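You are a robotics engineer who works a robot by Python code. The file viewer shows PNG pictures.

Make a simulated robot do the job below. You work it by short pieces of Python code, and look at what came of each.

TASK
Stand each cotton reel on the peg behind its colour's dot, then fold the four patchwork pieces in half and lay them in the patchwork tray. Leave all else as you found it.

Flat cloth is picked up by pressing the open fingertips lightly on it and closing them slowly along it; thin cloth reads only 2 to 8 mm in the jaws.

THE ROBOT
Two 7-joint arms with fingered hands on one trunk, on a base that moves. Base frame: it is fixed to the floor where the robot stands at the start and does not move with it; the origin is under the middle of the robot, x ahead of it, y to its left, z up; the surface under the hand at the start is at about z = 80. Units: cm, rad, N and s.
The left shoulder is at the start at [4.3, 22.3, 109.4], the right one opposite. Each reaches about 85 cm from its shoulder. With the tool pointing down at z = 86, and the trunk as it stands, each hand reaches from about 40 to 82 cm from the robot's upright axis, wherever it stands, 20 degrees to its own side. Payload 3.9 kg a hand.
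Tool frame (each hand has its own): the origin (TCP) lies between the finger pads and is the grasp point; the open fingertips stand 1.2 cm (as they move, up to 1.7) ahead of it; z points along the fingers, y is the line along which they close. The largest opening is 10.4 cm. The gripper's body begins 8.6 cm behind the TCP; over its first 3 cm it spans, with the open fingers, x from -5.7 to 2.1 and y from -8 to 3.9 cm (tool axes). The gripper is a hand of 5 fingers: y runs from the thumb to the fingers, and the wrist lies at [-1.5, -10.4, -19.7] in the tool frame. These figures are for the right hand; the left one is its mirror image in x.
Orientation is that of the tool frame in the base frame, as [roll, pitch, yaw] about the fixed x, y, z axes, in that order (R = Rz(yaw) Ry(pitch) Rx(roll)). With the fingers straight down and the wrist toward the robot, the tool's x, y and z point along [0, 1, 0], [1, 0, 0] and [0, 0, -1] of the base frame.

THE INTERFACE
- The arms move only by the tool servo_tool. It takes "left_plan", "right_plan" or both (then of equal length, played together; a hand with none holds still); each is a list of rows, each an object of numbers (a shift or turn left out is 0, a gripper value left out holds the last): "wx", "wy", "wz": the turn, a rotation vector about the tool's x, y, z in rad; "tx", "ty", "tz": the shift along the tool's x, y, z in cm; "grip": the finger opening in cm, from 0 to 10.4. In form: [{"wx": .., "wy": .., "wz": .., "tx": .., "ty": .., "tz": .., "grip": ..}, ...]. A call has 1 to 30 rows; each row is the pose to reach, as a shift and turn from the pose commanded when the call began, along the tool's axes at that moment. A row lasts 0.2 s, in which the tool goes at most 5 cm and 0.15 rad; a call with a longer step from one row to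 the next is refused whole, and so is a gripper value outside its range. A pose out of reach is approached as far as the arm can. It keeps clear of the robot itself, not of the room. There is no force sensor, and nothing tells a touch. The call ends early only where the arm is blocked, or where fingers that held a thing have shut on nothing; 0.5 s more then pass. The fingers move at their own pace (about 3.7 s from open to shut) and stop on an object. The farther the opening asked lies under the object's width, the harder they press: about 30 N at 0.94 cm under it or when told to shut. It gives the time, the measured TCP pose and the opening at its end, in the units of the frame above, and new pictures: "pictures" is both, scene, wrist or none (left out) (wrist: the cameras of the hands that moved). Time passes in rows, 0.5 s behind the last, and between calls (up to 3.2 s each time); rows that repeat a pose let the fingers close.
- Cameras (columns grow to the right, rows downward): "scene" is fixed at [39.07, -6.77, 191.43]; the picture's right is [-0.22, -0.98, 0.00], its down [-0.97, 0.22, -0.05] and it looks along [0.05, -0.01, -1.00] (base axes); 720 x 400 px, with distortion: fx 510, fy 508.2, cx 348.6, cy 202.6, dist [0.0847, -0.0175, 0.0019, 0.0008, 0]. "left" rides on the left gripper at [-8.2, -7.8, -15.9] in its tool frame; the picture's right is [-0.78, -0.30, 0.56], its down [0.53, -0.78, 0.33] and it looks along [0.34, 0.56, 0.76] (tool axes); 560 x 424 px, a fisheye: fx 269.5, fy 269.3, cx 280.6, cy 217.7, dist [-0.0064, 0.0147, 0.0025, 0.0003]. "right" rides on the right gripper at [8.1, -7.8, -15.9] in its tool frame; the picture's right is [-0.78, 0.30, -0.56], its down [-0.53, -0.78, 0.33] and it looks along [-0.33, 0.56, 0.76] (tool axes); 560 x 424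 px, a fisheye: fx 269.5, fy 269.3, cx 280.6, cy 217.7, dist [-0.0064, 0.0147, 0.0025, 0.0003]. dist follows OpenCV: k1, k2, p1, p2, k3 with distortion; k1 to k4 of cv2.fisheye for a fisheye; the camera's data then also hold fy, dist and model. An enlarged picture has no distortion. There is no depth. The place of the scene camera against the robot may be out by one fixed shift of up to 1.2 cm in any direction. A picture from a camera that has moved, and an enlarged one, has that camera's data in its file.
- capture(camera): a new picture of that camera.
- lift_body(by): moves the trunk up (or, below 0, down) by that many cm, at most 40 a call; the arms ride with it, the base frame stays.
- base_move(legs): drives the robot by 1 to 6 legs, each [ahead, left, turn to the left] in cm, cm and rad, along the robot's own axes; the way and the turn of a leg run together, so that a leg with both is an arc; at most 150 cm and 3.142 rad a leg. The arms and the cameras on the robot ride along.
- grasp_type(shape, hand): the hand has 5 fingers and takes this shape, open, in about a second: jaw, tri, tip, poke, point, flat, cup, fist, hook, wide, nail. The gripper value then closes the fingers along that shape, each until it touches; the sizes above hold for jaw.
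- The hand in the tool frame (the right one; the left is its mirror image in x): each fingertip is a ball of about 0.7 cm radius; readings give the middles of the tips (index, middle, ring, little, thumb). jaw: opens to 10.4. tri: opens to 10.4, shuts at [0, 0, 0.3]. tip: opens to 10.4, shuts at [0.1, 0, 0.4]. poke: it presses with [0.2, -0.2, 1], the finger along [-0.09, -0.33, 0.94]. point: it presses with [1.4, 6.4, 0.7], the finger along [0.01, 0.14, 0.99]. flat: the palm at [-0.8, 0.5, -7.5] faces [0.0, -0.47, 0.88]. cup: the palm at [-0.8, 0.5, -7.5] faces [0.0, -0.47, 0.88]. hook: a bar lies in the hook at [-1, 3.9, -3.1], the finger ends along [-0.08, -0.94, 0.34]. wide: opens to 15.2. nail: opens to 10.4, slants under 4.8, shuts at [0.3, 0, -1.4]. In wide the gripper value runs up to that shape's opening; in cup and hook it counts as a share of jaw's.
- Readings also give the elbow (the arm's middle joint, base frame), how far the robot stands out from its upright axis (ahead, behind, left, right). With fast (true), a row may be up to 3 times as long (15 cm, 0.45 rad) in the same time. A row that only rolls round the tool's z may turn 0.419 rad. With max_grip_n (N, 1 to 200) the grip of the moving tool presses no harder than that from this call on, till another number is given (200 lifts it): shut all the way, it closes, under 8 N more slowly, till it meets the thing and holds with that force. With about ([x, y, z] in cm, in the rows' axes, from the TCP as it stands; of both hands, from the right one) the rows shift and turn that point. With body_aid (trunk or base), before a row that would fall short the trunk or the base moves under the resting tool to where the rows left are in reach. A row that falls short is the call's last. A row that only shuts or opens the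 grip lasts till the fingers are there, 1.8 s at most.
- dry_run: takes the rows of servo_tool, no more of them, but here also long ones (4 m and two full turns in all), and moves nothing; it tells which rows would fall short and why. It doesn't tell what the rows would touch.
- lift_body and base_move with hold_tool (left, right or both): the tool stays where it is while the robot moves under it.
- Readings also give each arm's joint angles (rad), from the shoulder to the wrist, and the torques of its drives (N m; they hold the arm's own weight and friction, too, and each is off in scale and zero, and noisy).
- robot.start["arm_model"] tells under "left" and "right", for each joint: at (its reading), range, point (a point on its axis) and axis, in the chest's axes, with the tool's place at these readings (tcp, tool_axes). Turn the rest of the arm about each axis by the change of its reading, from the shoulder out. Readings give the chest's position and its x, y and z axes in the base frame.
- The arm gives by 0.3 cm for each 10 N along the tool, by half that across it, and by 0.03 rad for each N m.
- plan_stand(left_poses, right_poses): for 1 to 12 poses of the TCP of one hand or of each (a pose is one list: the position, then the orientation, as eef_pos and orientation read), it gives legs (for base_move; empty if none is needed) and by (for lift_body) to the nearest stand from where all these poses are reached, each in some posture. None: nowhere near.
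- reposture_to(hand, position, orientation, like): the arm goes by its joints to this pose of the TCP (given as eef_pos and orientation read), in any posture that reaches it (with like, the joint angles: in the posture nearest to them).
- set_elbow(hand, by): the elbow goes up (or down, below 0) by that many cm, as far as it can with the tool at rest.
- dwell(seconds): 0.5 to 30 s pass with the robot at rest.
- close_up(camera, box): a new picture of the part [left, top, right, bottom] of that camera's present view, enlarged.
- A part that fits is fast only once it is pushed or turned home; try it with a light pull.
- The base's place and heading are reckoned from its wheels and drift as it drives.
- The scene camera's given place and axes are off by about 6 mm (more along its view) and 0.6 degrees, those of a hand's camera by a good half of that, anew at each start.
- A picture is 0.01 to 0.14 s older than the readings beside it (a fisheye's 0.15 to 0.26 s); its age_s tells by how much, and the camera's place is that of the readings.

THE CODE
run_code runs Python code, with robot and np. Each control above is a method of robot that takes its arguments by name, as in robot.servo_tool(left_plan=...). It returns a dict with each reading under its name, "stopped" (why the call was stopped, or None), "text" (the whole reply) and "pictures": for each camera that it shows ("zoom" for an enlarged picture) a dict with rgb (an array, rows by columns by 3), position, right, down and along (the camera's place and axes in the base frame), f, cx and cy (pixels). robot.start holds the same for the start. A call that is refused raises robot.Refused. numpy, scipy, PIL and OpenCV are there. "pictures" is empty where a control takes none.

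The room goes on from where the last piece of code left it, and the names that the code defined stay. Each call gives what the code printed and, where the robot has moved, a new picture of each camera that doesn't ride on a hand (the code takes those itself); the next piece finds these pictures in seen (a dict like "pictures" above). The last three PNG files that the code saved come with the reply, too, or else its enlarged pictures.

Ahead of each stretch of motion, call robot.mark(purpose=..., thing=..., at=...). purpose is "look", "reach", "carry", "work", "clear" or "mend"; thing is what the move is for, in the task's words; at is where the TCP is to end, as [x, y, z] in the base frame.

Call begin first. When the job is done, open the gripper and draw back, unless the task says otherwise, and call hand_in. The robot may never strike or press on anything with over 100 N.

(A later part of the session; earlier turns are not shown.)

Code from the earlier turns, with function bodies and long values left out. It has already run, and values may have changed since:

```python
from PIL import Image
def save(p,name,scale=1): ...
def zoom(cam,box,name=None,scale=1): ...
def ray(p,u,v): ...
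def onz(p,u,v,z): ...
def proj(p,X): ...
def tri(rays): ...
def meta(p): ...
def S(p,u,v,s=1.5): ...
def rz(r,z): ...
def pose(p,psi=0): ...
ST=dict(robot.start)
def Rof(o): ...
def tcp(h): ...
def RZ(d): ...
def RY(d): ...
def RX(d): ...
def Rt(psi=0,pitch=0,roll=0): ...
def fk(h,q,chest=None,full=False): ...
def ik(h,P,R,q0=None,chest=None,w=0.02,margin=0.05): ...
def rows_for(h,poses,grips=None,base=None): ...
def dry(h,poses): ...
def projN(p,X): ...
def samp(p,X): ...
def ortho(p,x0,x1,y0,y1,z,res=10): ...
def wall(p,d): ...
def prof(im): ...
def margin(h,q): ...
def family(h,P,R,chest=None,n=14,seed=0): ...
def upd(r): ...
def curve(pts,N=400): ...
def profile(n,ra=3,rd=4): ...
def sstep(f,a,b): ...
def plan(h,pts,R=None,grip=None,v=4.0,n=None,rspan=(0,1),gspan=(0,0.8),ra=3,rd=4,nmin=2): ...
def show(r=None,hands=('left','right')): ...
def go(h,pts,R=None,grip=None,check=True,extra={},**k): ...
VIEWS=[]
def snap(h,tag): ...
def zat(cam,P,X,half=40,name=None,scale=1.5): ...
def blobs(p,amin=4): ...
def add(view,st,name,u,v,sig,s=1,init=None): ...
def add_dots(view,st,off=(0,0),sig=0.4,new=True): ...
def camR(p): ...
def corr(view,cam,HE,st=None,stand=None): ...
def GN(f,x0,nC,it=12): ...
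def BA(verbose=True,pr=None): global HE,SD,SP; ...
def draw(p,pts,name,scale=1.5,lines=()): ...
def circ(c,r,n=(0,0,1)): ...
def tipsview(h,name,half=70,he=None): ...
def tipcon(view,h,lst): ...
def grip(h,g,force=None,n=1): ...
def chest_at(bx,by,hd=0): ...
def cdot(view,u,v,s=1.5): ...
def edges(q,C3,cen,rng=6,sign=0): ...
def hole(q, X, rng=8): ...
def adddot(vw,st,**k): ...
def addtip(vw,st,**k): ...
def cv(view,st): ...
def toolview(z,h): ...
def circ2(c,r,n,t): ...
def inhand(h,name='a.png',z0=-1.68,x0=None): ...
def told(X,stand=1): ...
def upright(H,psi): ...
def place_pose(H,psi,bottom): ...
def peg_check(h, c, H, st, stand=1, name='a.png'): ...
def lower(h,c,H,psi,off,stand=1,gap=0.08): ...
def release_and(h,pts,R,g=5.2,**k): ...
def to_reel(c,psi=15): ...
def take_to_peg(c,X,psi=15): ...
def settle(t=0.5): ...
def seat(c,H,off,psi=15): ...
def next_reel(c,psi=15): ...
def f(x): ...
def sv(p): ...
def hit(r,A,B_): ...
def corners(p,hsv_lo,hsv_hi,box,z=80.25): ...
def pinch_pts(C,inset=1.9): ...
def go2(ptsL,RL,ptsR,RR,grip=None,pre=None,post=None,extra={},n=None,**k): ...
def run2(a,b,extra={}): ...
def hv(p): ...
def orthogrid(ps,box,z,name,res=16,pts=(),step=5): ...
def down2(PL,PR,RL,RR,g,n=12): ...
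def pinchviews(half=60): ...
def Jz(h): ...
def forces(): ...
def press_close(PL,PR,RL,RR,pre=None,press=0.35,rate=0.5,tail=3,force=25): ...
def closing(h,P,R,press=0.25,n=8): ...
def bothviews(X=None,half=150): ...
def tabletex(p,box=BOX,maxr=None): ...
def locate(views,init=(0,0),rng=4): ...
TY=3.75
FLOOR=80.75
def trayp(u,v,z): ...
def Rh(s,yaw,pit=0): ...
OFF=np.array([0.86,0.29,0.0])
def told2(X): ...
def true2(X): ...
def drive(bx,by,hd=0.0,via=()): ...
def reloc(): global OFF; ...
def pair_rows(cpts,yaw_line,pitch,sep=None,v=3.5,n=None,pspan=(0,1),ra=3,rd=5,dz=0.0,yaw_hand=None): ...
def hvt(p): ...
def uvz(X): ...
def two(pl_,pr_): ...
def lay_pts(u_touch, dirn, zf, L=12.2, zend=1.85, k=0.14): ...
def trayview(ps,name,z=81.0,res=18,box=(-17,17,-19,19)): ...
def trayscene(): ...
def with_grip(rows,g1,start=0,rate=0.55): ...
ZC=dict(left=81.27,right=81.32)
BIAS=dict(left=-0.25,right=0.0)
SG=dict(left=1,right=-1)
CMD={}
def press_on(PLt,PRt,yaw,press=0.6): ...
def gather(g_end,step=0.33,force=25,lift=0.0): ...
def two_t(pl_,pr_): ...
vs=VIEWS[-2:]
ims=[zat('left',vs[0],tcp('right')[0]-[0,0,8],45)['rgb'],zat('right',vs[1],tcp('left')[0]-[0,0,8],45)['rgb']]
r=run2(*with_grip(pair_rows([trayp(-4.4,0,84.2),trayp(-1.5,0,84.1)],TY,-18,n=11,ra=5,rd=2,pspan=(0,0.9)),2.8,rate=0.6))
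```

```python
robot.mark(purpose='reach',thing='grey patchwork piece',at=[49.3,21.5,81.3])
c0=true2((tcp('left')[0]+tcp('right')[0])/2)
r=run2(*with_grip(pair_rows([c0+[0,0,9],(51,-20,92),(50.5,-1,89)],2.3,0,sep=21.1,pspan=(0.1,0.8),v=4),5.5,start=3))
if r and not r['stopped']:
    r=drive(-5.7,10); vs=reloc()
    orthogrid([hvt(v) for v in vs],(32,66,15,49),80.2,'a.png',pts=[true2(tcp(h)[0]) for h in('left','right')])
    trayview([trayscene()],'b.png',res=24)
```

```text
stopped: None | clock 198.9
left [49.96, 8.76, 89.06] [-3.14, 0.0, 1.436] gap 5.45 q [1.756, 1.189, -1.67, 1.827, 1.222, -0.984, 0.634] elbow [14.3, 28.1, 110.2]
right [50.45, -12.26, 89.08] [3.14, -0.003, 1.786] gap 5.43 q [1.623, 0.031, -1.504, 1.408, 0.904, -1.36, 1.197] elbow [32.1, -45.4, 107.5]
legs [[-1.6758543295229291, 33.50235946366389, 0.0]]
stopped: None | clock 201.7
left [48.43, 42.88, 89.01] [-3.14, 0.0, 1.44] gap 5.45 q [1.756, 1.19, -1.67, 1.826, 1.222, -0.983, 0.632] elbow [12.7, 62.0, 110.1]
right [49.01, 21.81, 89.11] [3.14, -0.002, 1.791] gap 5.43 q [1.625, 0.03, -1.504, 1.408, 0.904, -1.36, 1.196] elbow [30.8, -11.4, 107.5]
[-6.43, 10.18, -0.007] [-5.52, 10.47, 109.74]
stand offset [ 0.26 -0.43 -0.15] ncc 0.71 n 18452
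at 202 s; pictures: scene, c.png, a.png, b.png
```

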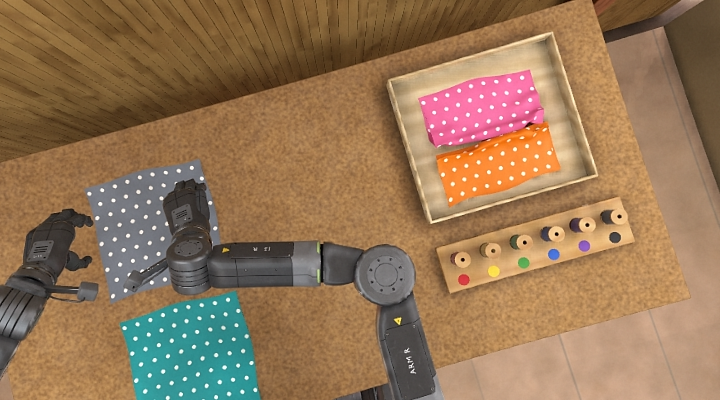

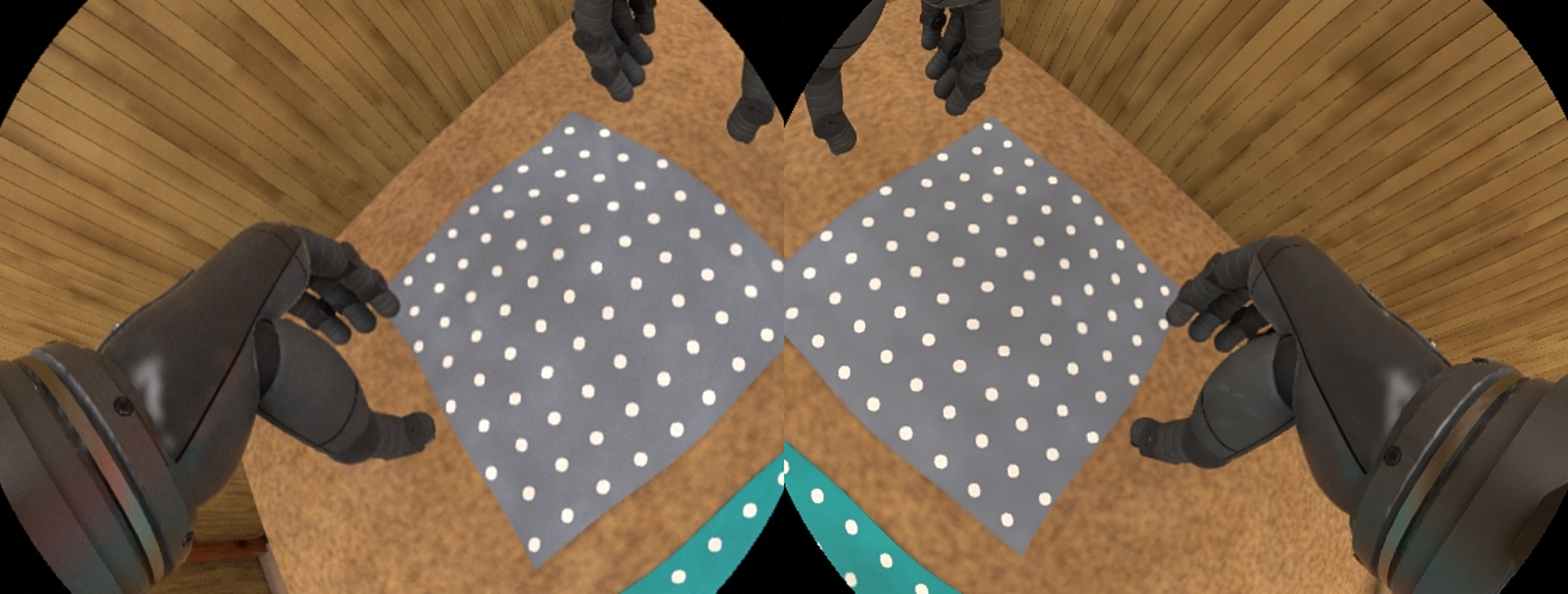

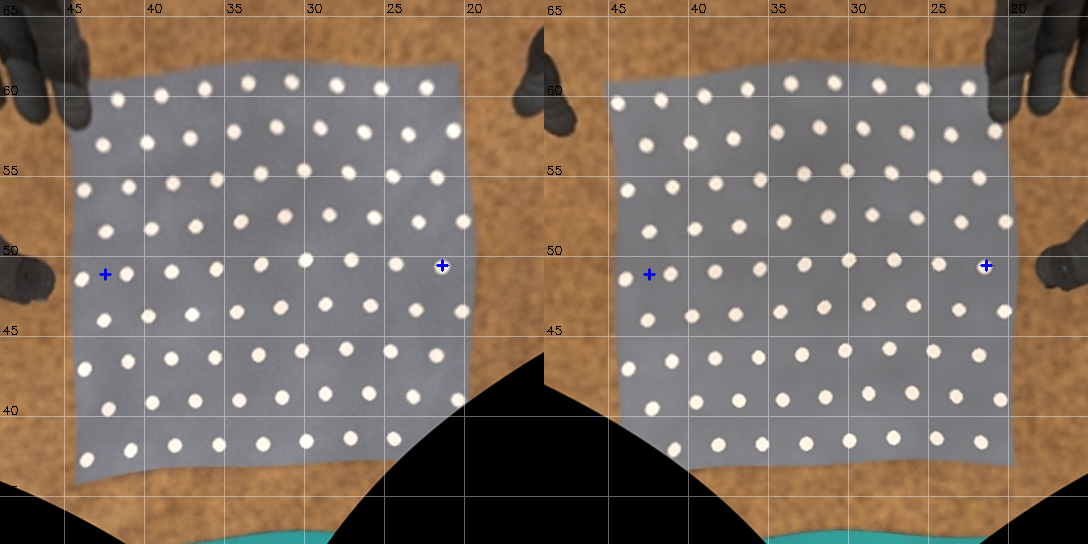

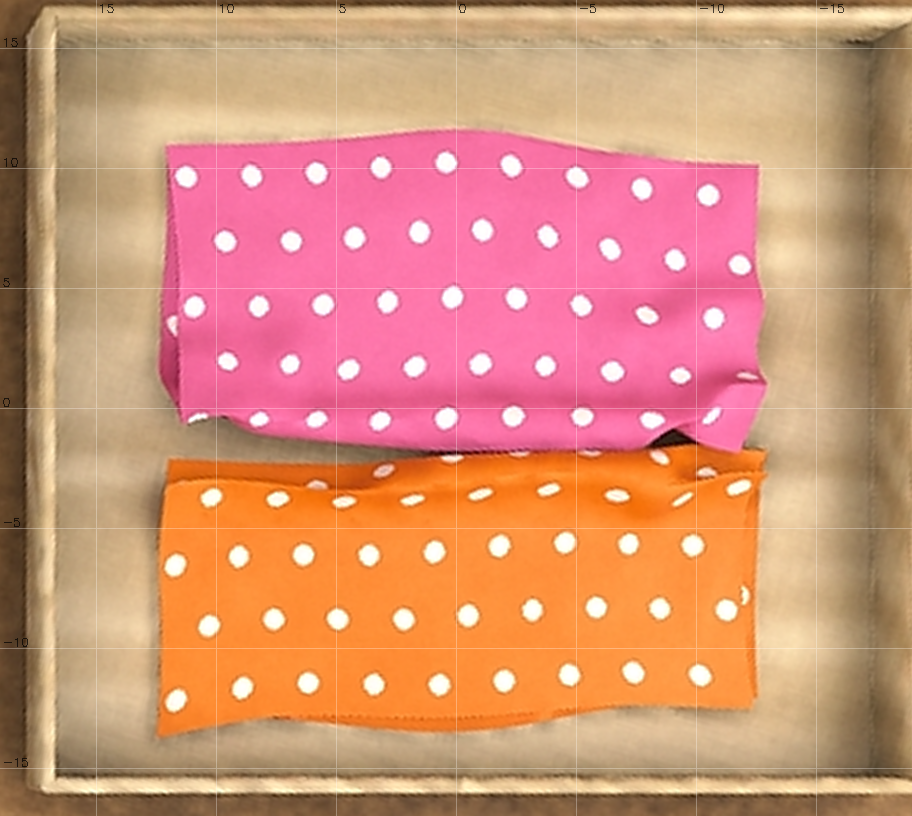

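```python
def press_on(PLt,PRt,yaw,press=0.5,g=6.8):
    out=[]
    for h,P in(('left',PLt),('right',PRt)):
        P=told2([P[0],P[1],ZC[h]]); R=Rh(SG[h],yaw-OFF[2],BIAS[h]); CMD[h]=(P-[0,0,press],R)
        rows=plan(h,[P+[0,0,2.5],P+[0,0,0.15]],R,None,n=7,ra=2,rd=4)+rows_for(h,[(P-[0,0,0.25],R),(P-[0,0,press],R)])
        out.append(rows)
    return run2(*with_grip(out,g))
BIAS=dict(left=-0.1,right=0.1)
T0={h:np.array(ST[h+'_joint torques']) for h in SG}
r=press_on((48.8,42.6),(49.45,21.4),2.0); forces()
robot.mark(purpose='work',thing='grey patchwork piece',at=[49.45,21.4,81.5])
r=gather(3.7); forces(); pinchviews()
vs=[snap(h,'g') for h in SG]; orthogrid([hvt(v) for v in vs],(32,66,15,49),80.2,'c.png',pts=[true2(tcp(h)[0]) for h in('left','right')])
```

```text
stopped: None | clock 204.0
left [48.4, 43.07, 81.2] [3.135, -0.002, 1.433] gap 6.75 q [1.585, 1.171, -1.709, 1.785, 1.068, -0.81, 0.702] elbow [13.2, 61.7, 107.6]
right [49.1, 21.87, 81.24] [3.136, -0.002, 1.782] gap 6.88 q [1.501, 0.014, -1.595, 1.356, 0.782, -1.253, 1.251] elbow [30.3, -10.9, 103.3]
left dT [-3.19  1.68 -2.49  0.35  0.48 -0.42 -0.18] J [ 0.5   0.01  0.42  0.02 -0.04  0.09  0.01] F wrist 6.1 [[-0.59, 4.03, 0.39], [1.07, 4.14, 0.3]] [-0.05, -4.23, 0.37]
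right dT [-4.33 -2.17 -2.25 -0.19  0.87 -0.22 -0.11] J [ 0.51 -0.06  0.34  0.05 -0.09  0.04  0.01] F wrist 8.8 [[0.64, 4.08, 0.36], [-1.06, 4.11, 0.32]] [0.04, -4.2, 0.28]
stopped: None | clock 210.3
left [48.47, 42.91, 81.26] [3.135, 0.002, 1.429] gap 4.08 q [1.587, 1.169, -1.707, 1.785, 1.072, -0.808, 0.698] elbow [13.2, 61.7, 107.6]
right [49.21, 21.89, 81.25] [3.138, -0.003, 1.782] gap 4.12 q [1.501, 0.012, -1.593, 1.351, 0.785, -1.251, 1.248] elbow [30.3, -10.9, 103.3]
left dT [-3.62  2.85 -3.46 -0.29  0.42 -0.96 -0.25] J [ 0.5   0.01  0.42  0.02 -0.04  0.09  0.01] F wrist 11.0 [[-0.64, 2.81, 0.37], [1.14, 2.71, 0.48]] [0.01, -2.96, 0.25]
right dT [-5.04 -1.61 -2.96  0.8   1.03 -0.52 -0.08] J [ 0.51 -0.06  0.34  0.06 -0.09  0.05  0.01] F wrist 11.6 [[0.6, 2.93, 0.35], [-1.11, 2.59, 0.41]] [0.08, -2.79, 0.31]
at 210 s; pictures: scene, a.png, b.png, c.png
```

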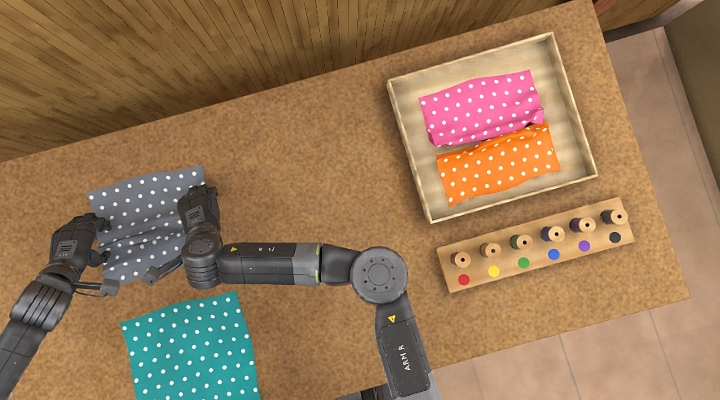

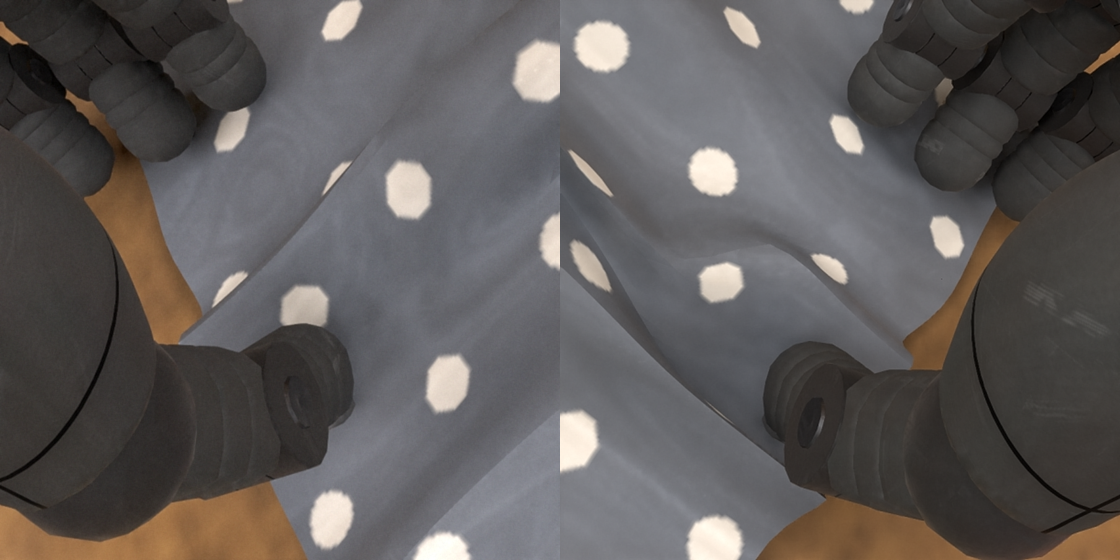

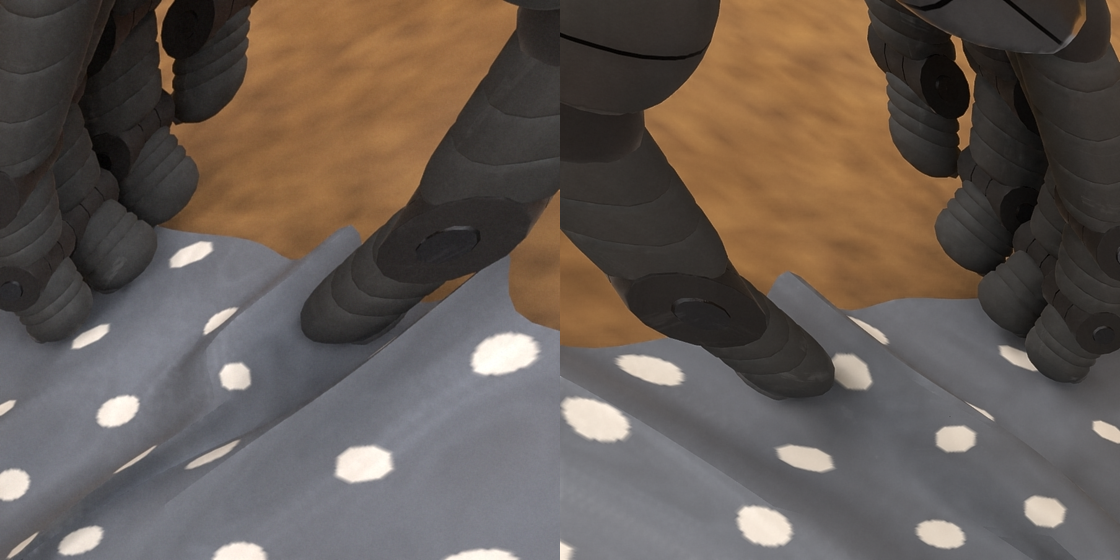

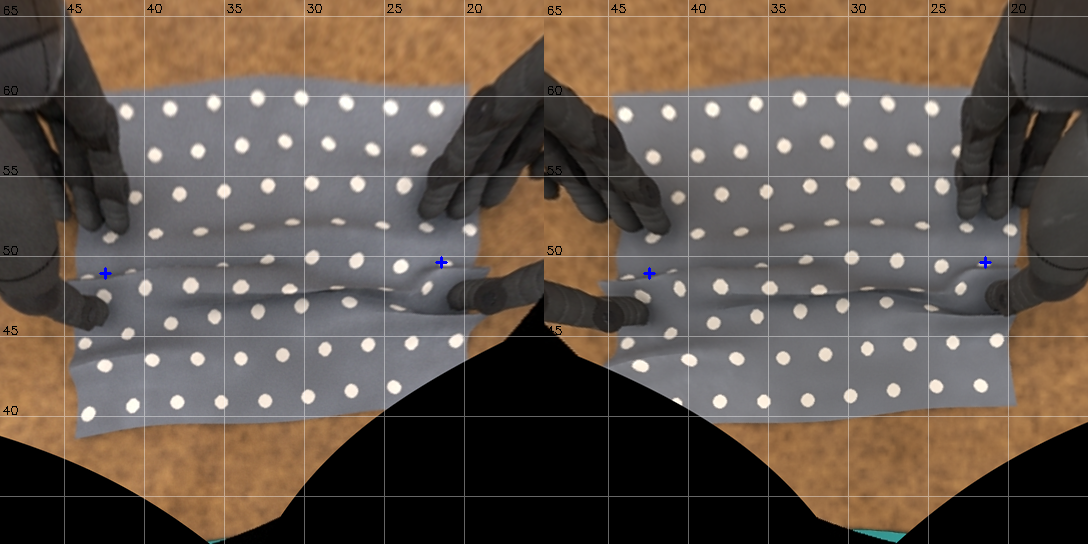

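```python
rows=[dict(ty=-0.16*(i+1),tz=-0.02*(i+1),grip=float(3.75-0.32*i)) for i in range(5)]
r=upd(robot.servo_tool(left_plan=rows,right_plan=rows,max_grip_n=25)); show(r); forces(); pinchviews()
vs=[snap(h,'g') for h in SG]; orthogrid([hvt(v) for v in vs],(32,66,15,49),80.2,'c.png',pts=[true2(tcp(h)[0]) for h in('left','right')])
```

```text
stopped: None | clock 211.9
left [47.72, 43.05, 81.16] [3.135, 0.0, 1.429] gap 1.84 q [1.581, 1.192, -1.707, 1.819, 1.054, -0.812, 0.712] elbow [12.51, 62.0, 107.6]
right [48.46, 21.73, 81.19] [3.135, -0.003, 1.784] gap 2.22 q [1.497, 0.028, -1.597, 1.398, 0.77, -1.269, 1.276] elbow [30.3, -11.4, 103.2]
left dT [-3.17  3.97 -1.96  0.56  0.49 -0.7  -0.13] J [ 0.49  0.01  0.42  0.03 -0.04  0.09  0.01] F wrist 8.8 [[-0.43, 1.16, 0.27], [1.17, 1.65, 0.24]] [-0.01, -1.1, 0.18]
right dT [-4.47 -1.24 -2.12  0.4   1.18 -0.63 -0.11] J [ 0.5  -0.06  0.35  0.06 -0.09  0.04  0.01] F wrist 13.4 [[0.62, 1.74, 0.35], [-1.11, 1.67, 0.31]] [0.06, -1.19, 0.08]
at 212 s; pictures: scene, a.png, b.png, c.png
```

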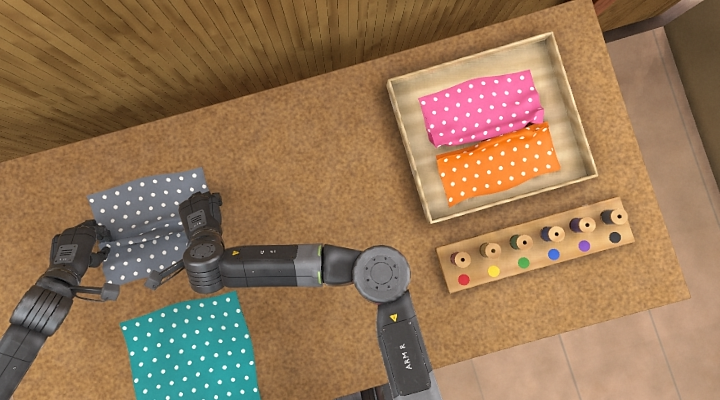

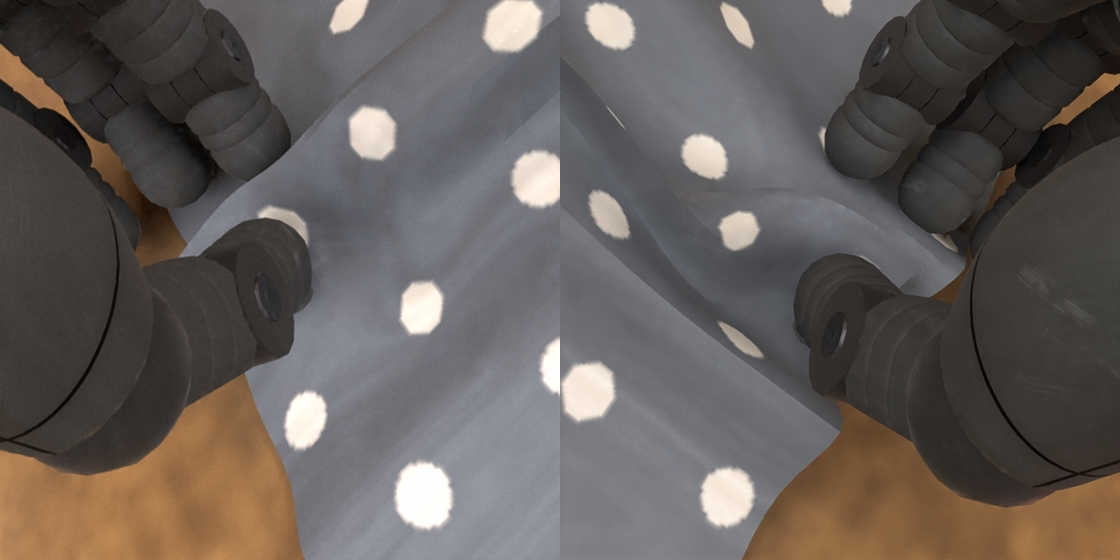

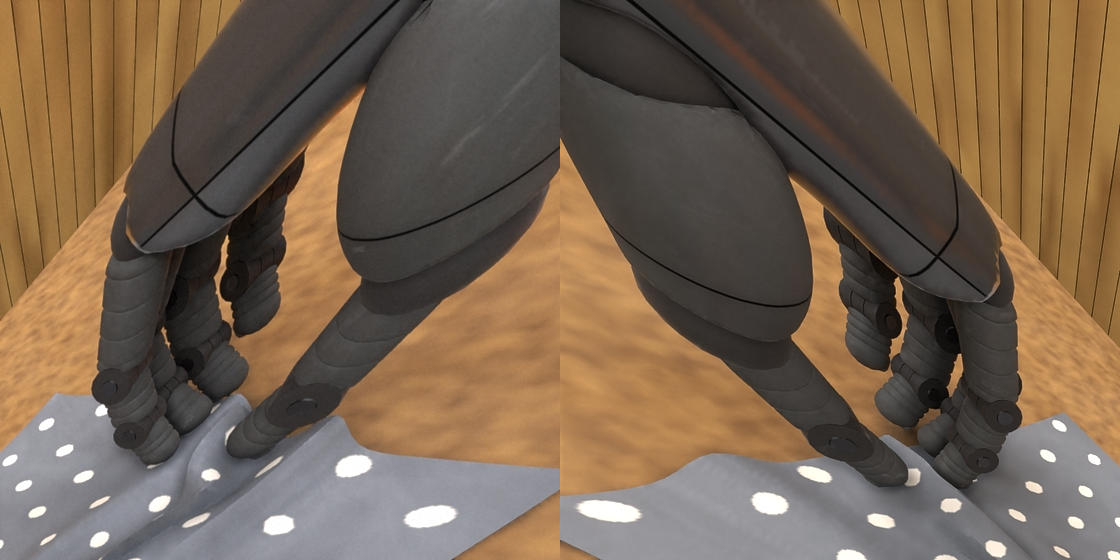

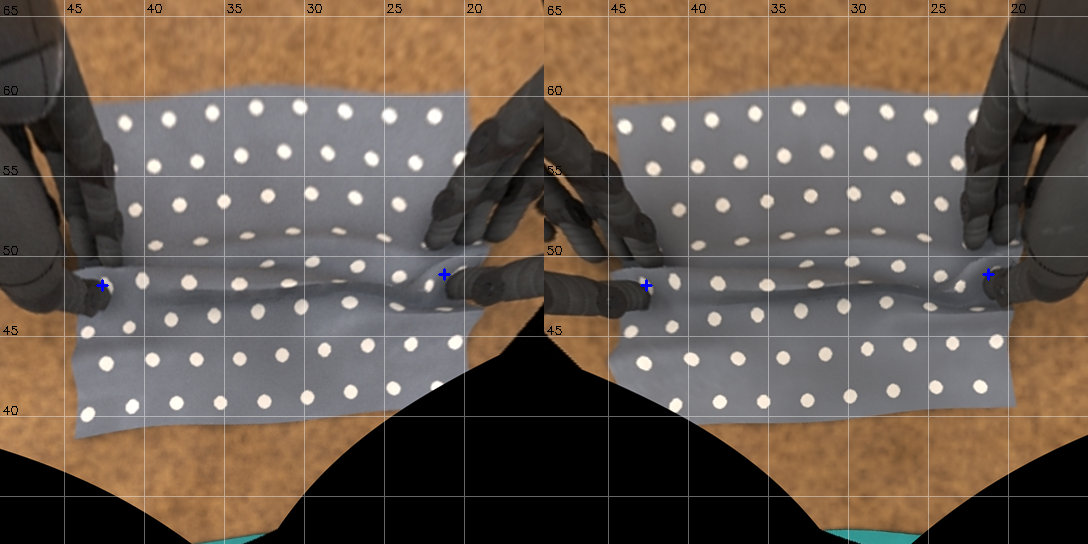

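```python
def finish_pinch(lift=0.5,force=9):
    rows=[dict(tz=-lift*min(1,(i+1)/2)-0.002*i,grip=0.0) for i in range(7)]
    for k in range(3):
        r=upd(robot.servo_tool(left_plan=rows,right_plan=rows,max_grip_n=force)); show(r)
        if not r['stopped']: break
        rows=[dict(tz=-0.002*i,grip=0.0) for i in range(5)]
    print(ST['left_fingertips'],ST['right_fingertips'])
finish_pinch(0.45); pinchviews()
```

```text
stopped: None | clock 214.3
left [47.58, 43.13, 81.37] [3.142, 0.0, 1.431] gap 0.55 q [1.587, 1.196, -1.703, 1.82, 1.066, -0.824, 0.705] elbow [12.5, 62.1, 107.7]
right [48.32, 21.67, 81.42] [3.142, -0.002, 1.782] gap 0.97 q [1.501, 0.03, -1.592, 1.401, 0.78, -1.278, 1.271] elbow [30.3, -11.4, 103.3]
[[-0.56, 0.85, 0.46], [1.15, 0.66, 0.32], [2.81, 0.34, 0.08], [4.21, 0.65, -1.11], [-0.12, -0.49, 0.07]] [[0.51, 1.23, 0.37], [-1.2, 0.92, 0.44], [-2.67, 0.77, 0.16], [-4.19, 0.87, -1.24], [0.1, -0.58, 0.06]]
at 214 s; pictures: scene, a.png, b.png
```

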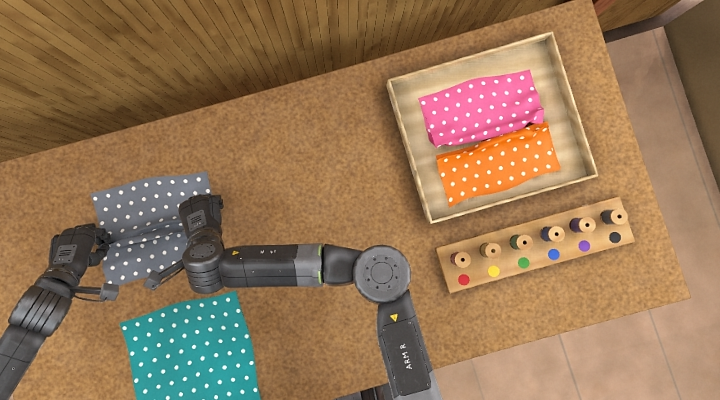

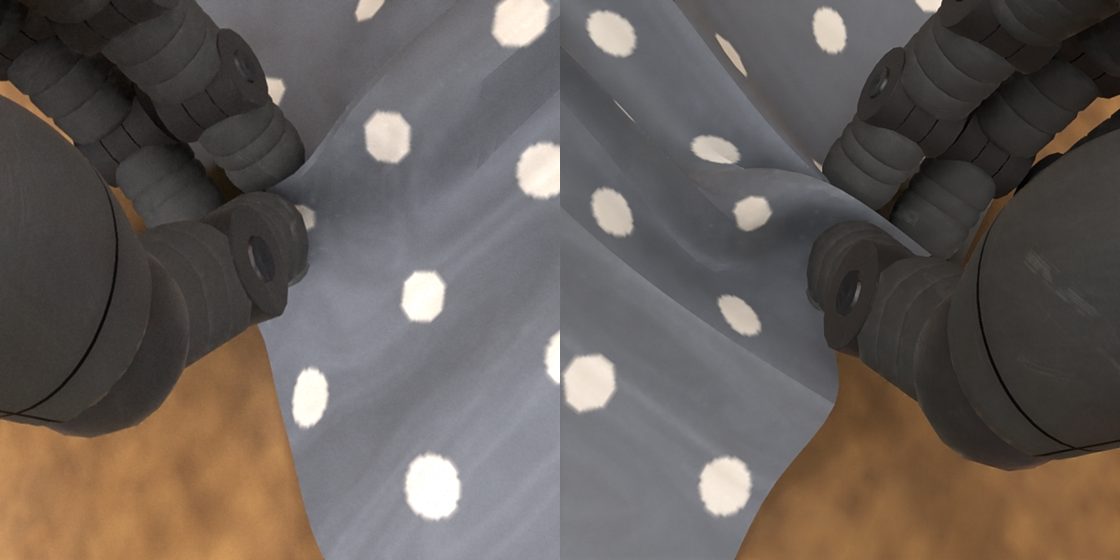

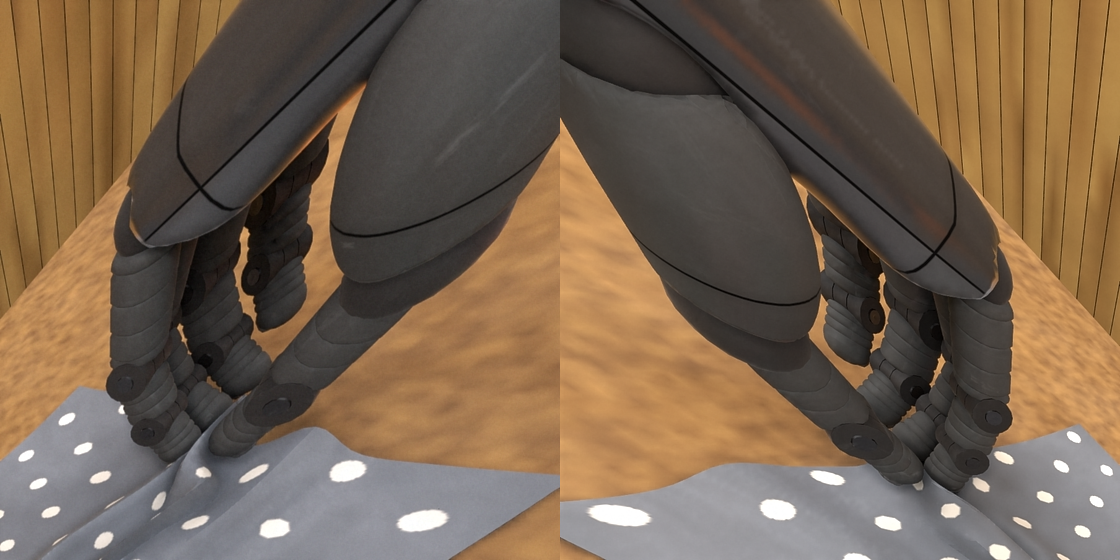

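```python
rows=[dict(tz=-z_,grip=0.0) for z_ in (0.2,0.5,1.0,1.7,2.5,3.2,3.6)]
r=upd(robot.servo_tool(left_plan=rows,right_plan=rows)); show(r); print(ST['left_fingertips'],ST['right_fingertips']); pinchviews()
vs=[snap(h,'g') for h in SG]; orthogrid([hvt(v) for v in vs],(32,66,15,49),80.2,'c.png',pts=[true2(tcp(h)[0]) for h in('left','right')])
```

```text
stopped: None | clock 216.4
left [47.6, 43.11, 84.96] [3.142, 0.0, 1.431] gap 0.47 q [1.672, 1.21, -1.698, 1.843, 1.141, -0.892, 0.665] elbow [12.1, 62.3, 109.0]
right [48.29, 21.7, 84.92] [3.142, -0.002, 1.782] gap 0.65 q [1.548, 0.033, -1.545, 1.424, 0.826, -1.332, 1.244] elbow [30.5, -11.5, 105.0]
[[-0.62, 0.79, 0.4], [1.14, 0.63, 0.18], [2.81, 0.34, 0.08], [4.24, 0.56, -1.32], [0.02, -0.58, 0.1]] [[0.63, 1.1, 0.36], [-1.2, 0.92, 0.44], [-2.72, 0.66, 0.13], [-4.25, 0.82, -1.17], [0.18, -0.44, 0.06]]
at 216 s; pictures: scene, a.png, b.png, c.png
```

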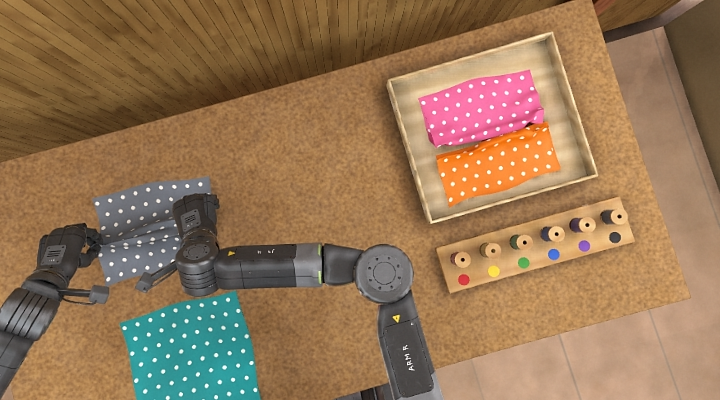

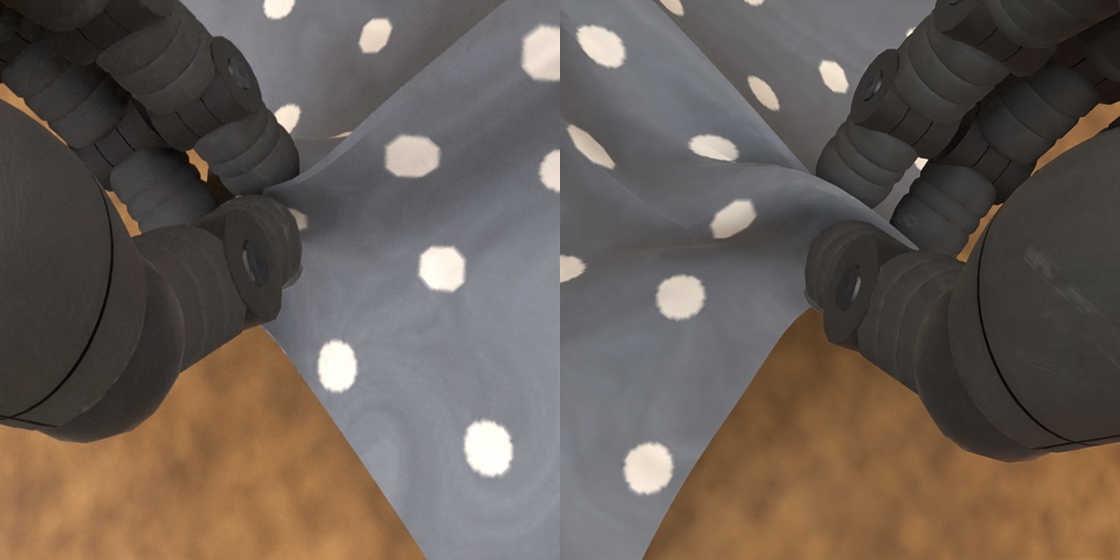

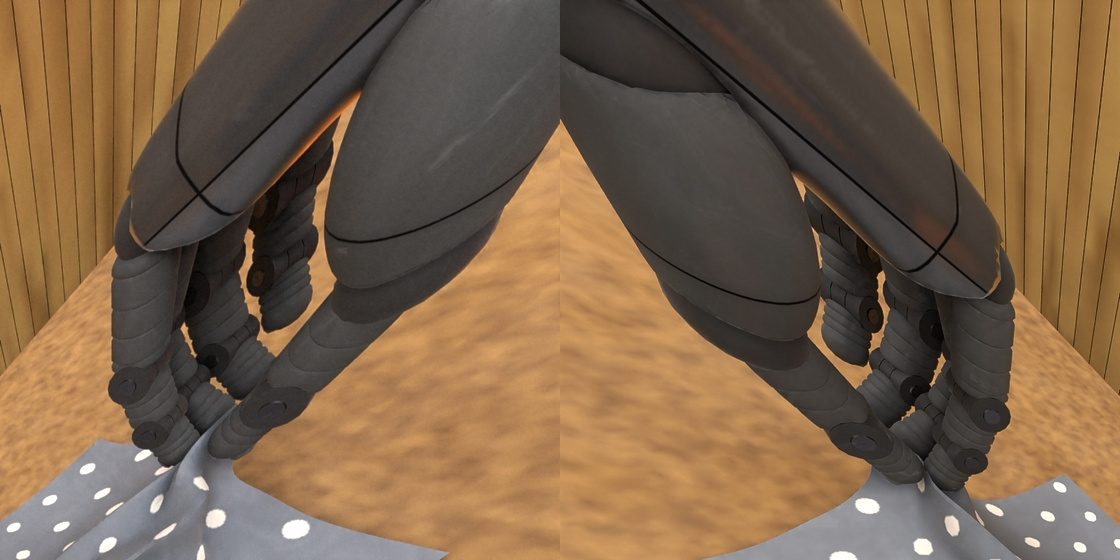

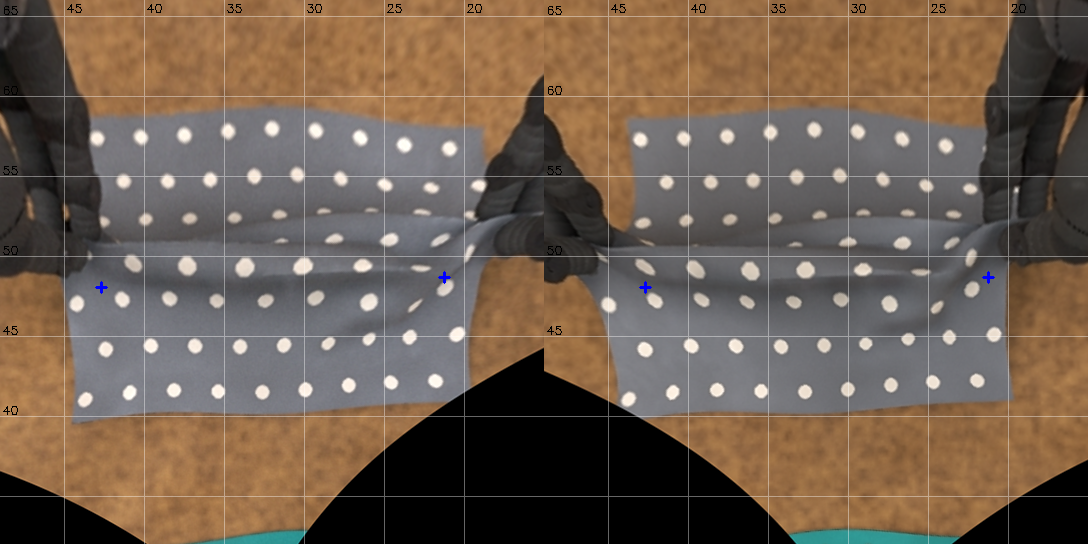

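```python
def repinch_rows(h,Pt):
    p,_=tcp(h); P=told2([Pt[0],Pt[1],81.58]); R=Rh(SG[h],2.0-OFF[2],-1.0); d=np.r_[(P-p)[:2],0]; H=p[2]-P[2]
    f=[0,0,0.2,0.45,0.7,0.9,1,1,1]; zz=[0.12,0.25,0.33,0.38,0.45,0.58,0.75,0.92,1.0]
    return rows_for(h,[(p+d*a_-[0,0,H*b_],R) for a_,b_ in zip(f,zz)],[None]+[4.3]*8)
def close_one(h,n=10):
    r=upd(robot.servo_tool(**{h+'_plan':[dict(tz=0.002*i,grip=0.0) for i in range(n)]},max_grip_n=9)); show(r,(h,)); print(ST[h+'_fingertips']); return r
robot.mark(purpose='work',thing='grey patchwork piece',at=[49.1,42.4,81.6])
r=upd(robot.servo_tool(left_plan=repinch_rows('left',(49.1,42.4)))); show(r); pinchviews()
vs=[snap(h,'g') for h in SG]; orthogrid([hvt(v) for v in vs],(32,66,15,49),80.2,'c.png',pts=[true2(tcp(h)[0]) for h in('left','right')])
```

```text
stopped: None | clock 218.6
left [48.64, 42.94, 81.54] [3.124, -0.007, 1.44] gap 4.22 q [1.593, 1.171, -1.712, 1.798, 1.044, -0.815, 0.73] elbow [13.2, 61.7, 107.8]
right [48.28, 21.7, 84.91] [3.142, -0.002, 1.782] gap 0.65 q [1.548, 0.033, -1.545, 1.424, 0.826, -1.332, 1.246] elbow [30.5, -11.5, 105.0]
at 219 s; pictures: scene, a.png, b.png, c.png
```

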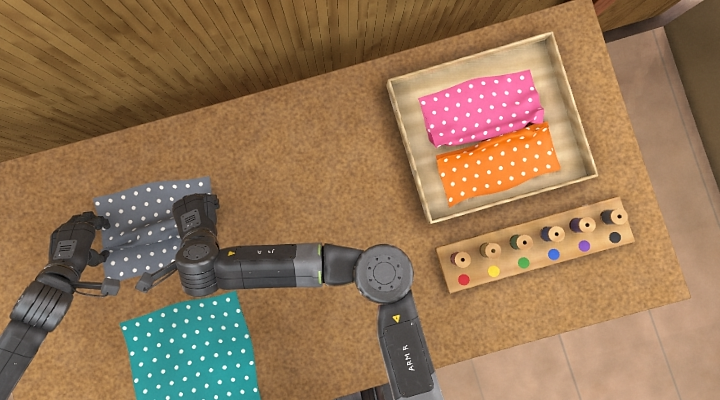

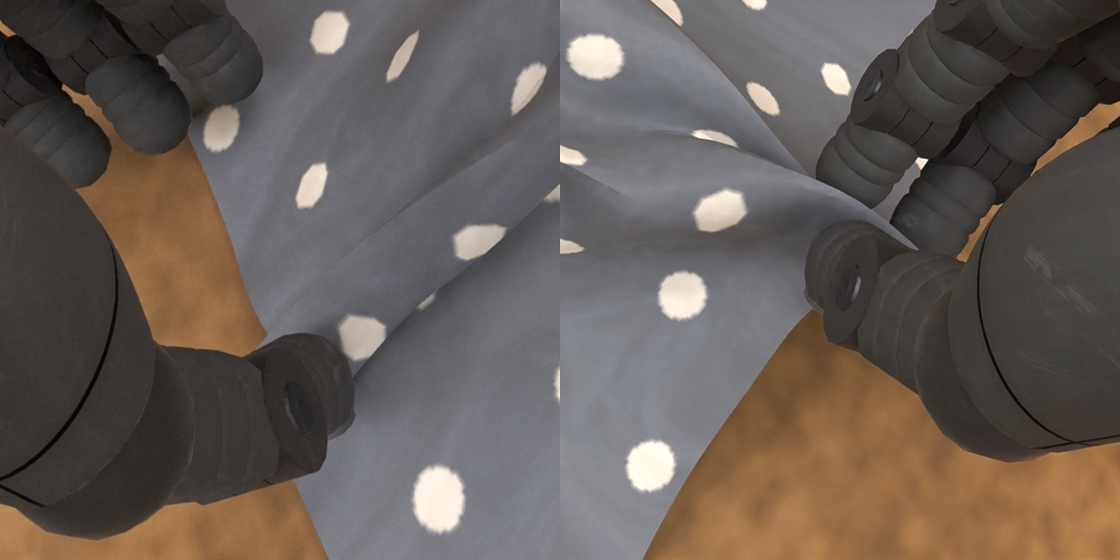

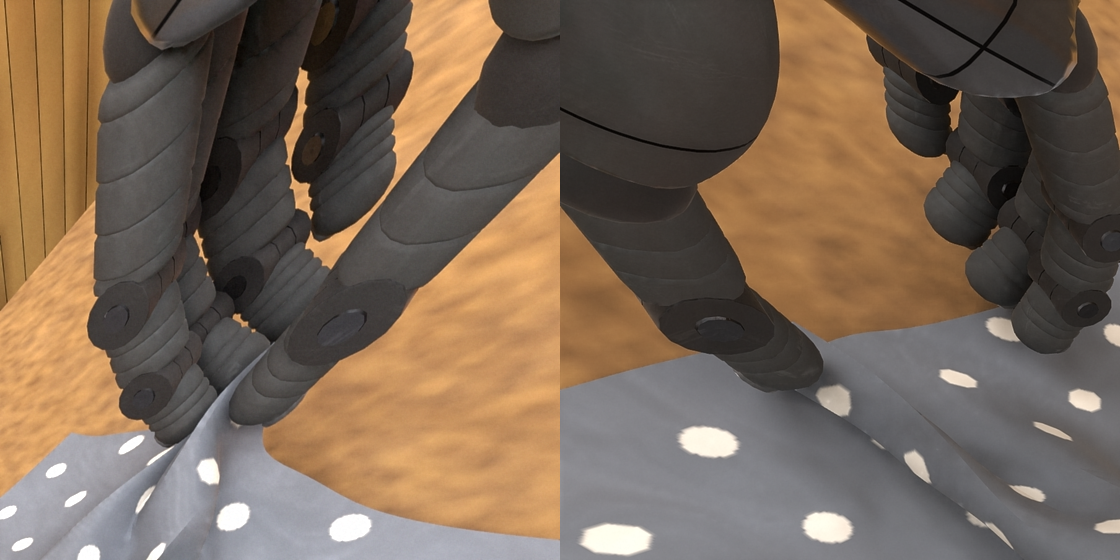

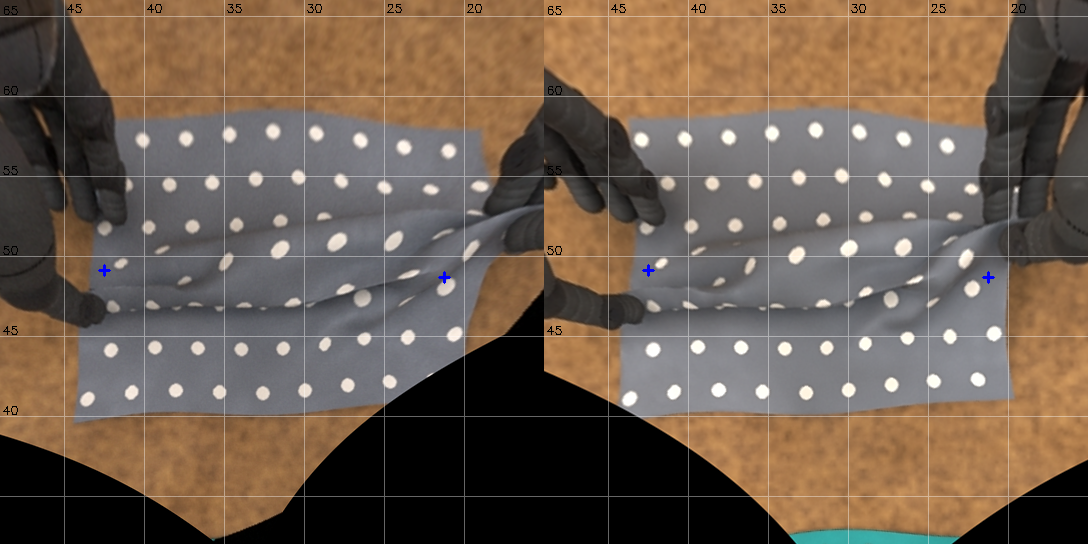

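```python
robot.mark(purpose='mend',thing='grey patchwork piece',at=[47.9,42.4,81.3])
p,_=tcp('left'); P=told2([48.3,41.9,81.27]); R=Rh(1,2.0-OFF[2],0)
ps=[(p+[0,0,0.5],R),((p+P)/2+[0,0,0.8],R),(P+[0,0,0.9],R),(P+[0,0,0.8],R),(P+[0,0,0.4],R),(P,R),(P-[0,0,0.4],R)]
r=upd(robot.servo_tool(left_plan=rows_for('left',ps,[None,3.6,3.0,2.5,2.5,2.5,2.5]))); show(r,('left',)); print(ST['left_fingertips'])
Pv=snap('left','g'); zat('left',Pv,tcp('left')[0]-[0,0,1],45,'a.png'); Pv=snap('right','g'); zat('right',Pv,tcp('left')[0]-[0,0,1],35,'b.png');
```

```text
stopped: None | clock 221.1
left [47.99, 42.31, 81.27] [3.136, 0.004, 1.431] gap 2.53 q [1.581, 1.173, -1.705, 1.813, 1.049, -0.82, 0.73] elbow [13.1, 61.7, 107.7]
[[-0.57, 1.94, 0.36], [1.04, 1.87, 0.44], [2.79, 2.05, 0.0], [4.35, 2.13, -1.21], [-0.04, -2.01, 0.29]]
at 221 s; pictures: scene, a.png, b.png
```

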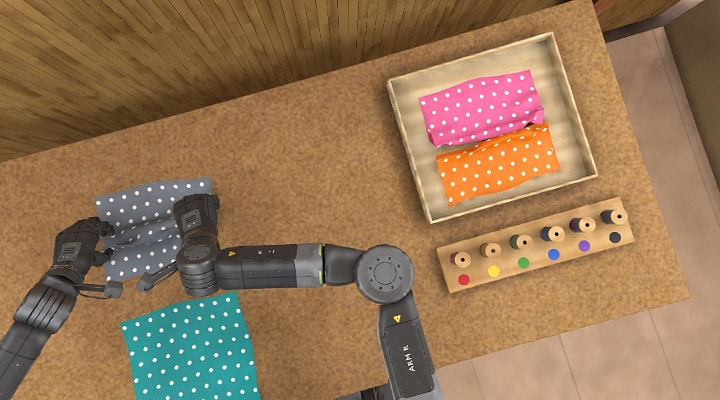

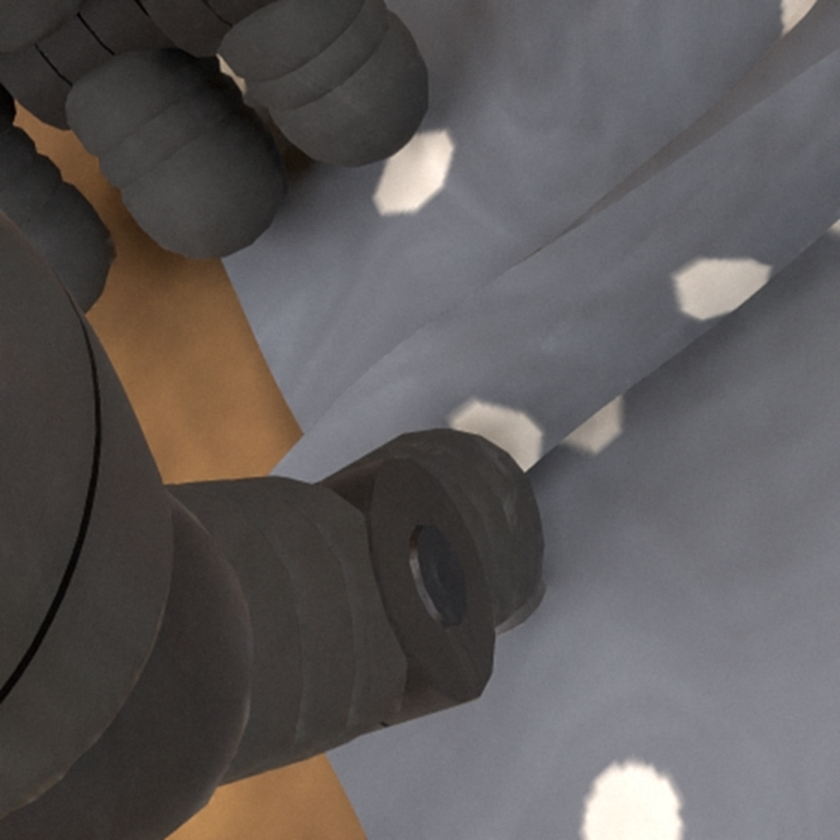

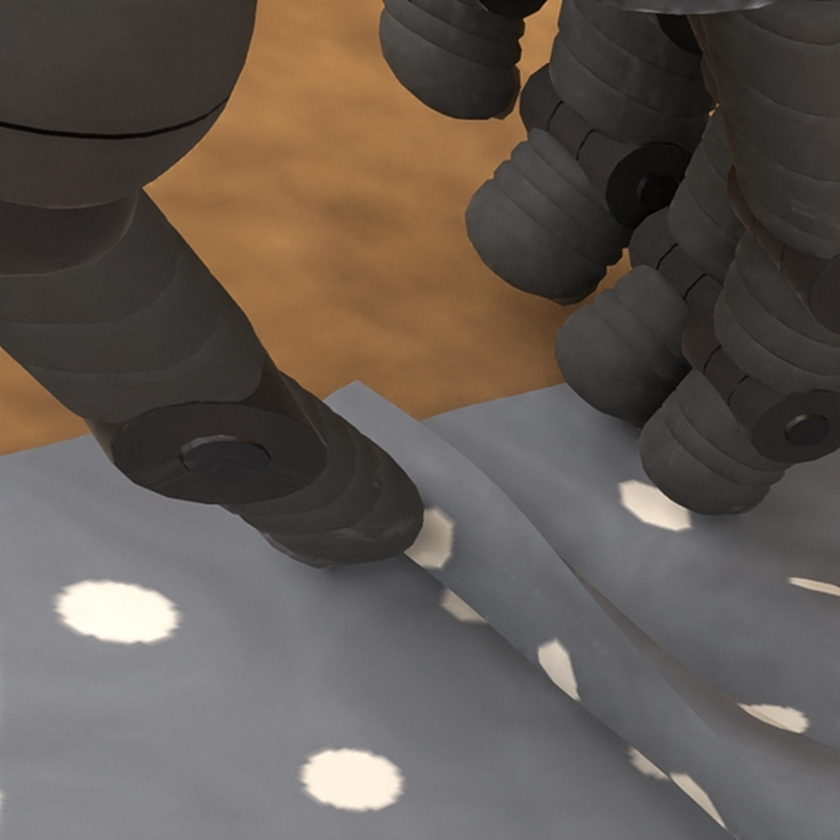

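```python
p,Rb=tcp('left'); base=(P-[0,0,0.4],R); P2=told2([48.95,41.55,81.45]); R2=Rh(1,2.0-OFF[2],4); d=Rh(1,2.0-OFF[2],0)[:,1]
ps=[(p+[0,0,0.4],R),((p+P2)/2+[0,0,0.6],R2),(P2+[0,0,0.55],R2),(P2+[0,0,0.3],R2),(P2-[0,0,0.1],R2),(P2-[0,0,0.42],R2)]; G=[2.8,3.3,3.8,3.8,3.8,3.8]
for i in range(6): ps.append((P2-[0,0,0.42+0.02*i]-d*0.17*(i+1),R2)); G.append(3.8-0.34*(i+1))
r=upd(robot.servo_tool(left_plan=rows_for('left',ps,G,base=base),max_grip_n=20)); show(r,('left',)); print(ST['left_fingertips'])
vs=[snap(h,'g') for h in SG]; zat('left',vs[0],tcp('left')[0]-[0,0,1],45,'a.png'); zat('right',vs[1],tcp('left')[0]-[0,0,1],35,'b.png');
orthogrid([hvt(v) for v in vs],(32,66,15,49),80.2,'c.png',pts=[true2(tcp(h)[0]) for h in('left','right')])
```

```text
stopped: None | clock 224.0
left [47.69, 42.08, 81.25] [-3.079, 0.019, 1.432] gap 1.58 q [1.628, 1.148, -1.737, 1.78, 1.157, -0.862, 0.675] elbow [13.9, 61.4, 108.1]
[[-0.6, 1.31, 0.29], [1.15, 1.38, 0.3], [2.8, 1.07, 0.01], [4.33, 1.27, -1.19], [-0.15, -0.71, 0.07]]
at 224 s; pictures: scene, a.png, b.png, c.png
```

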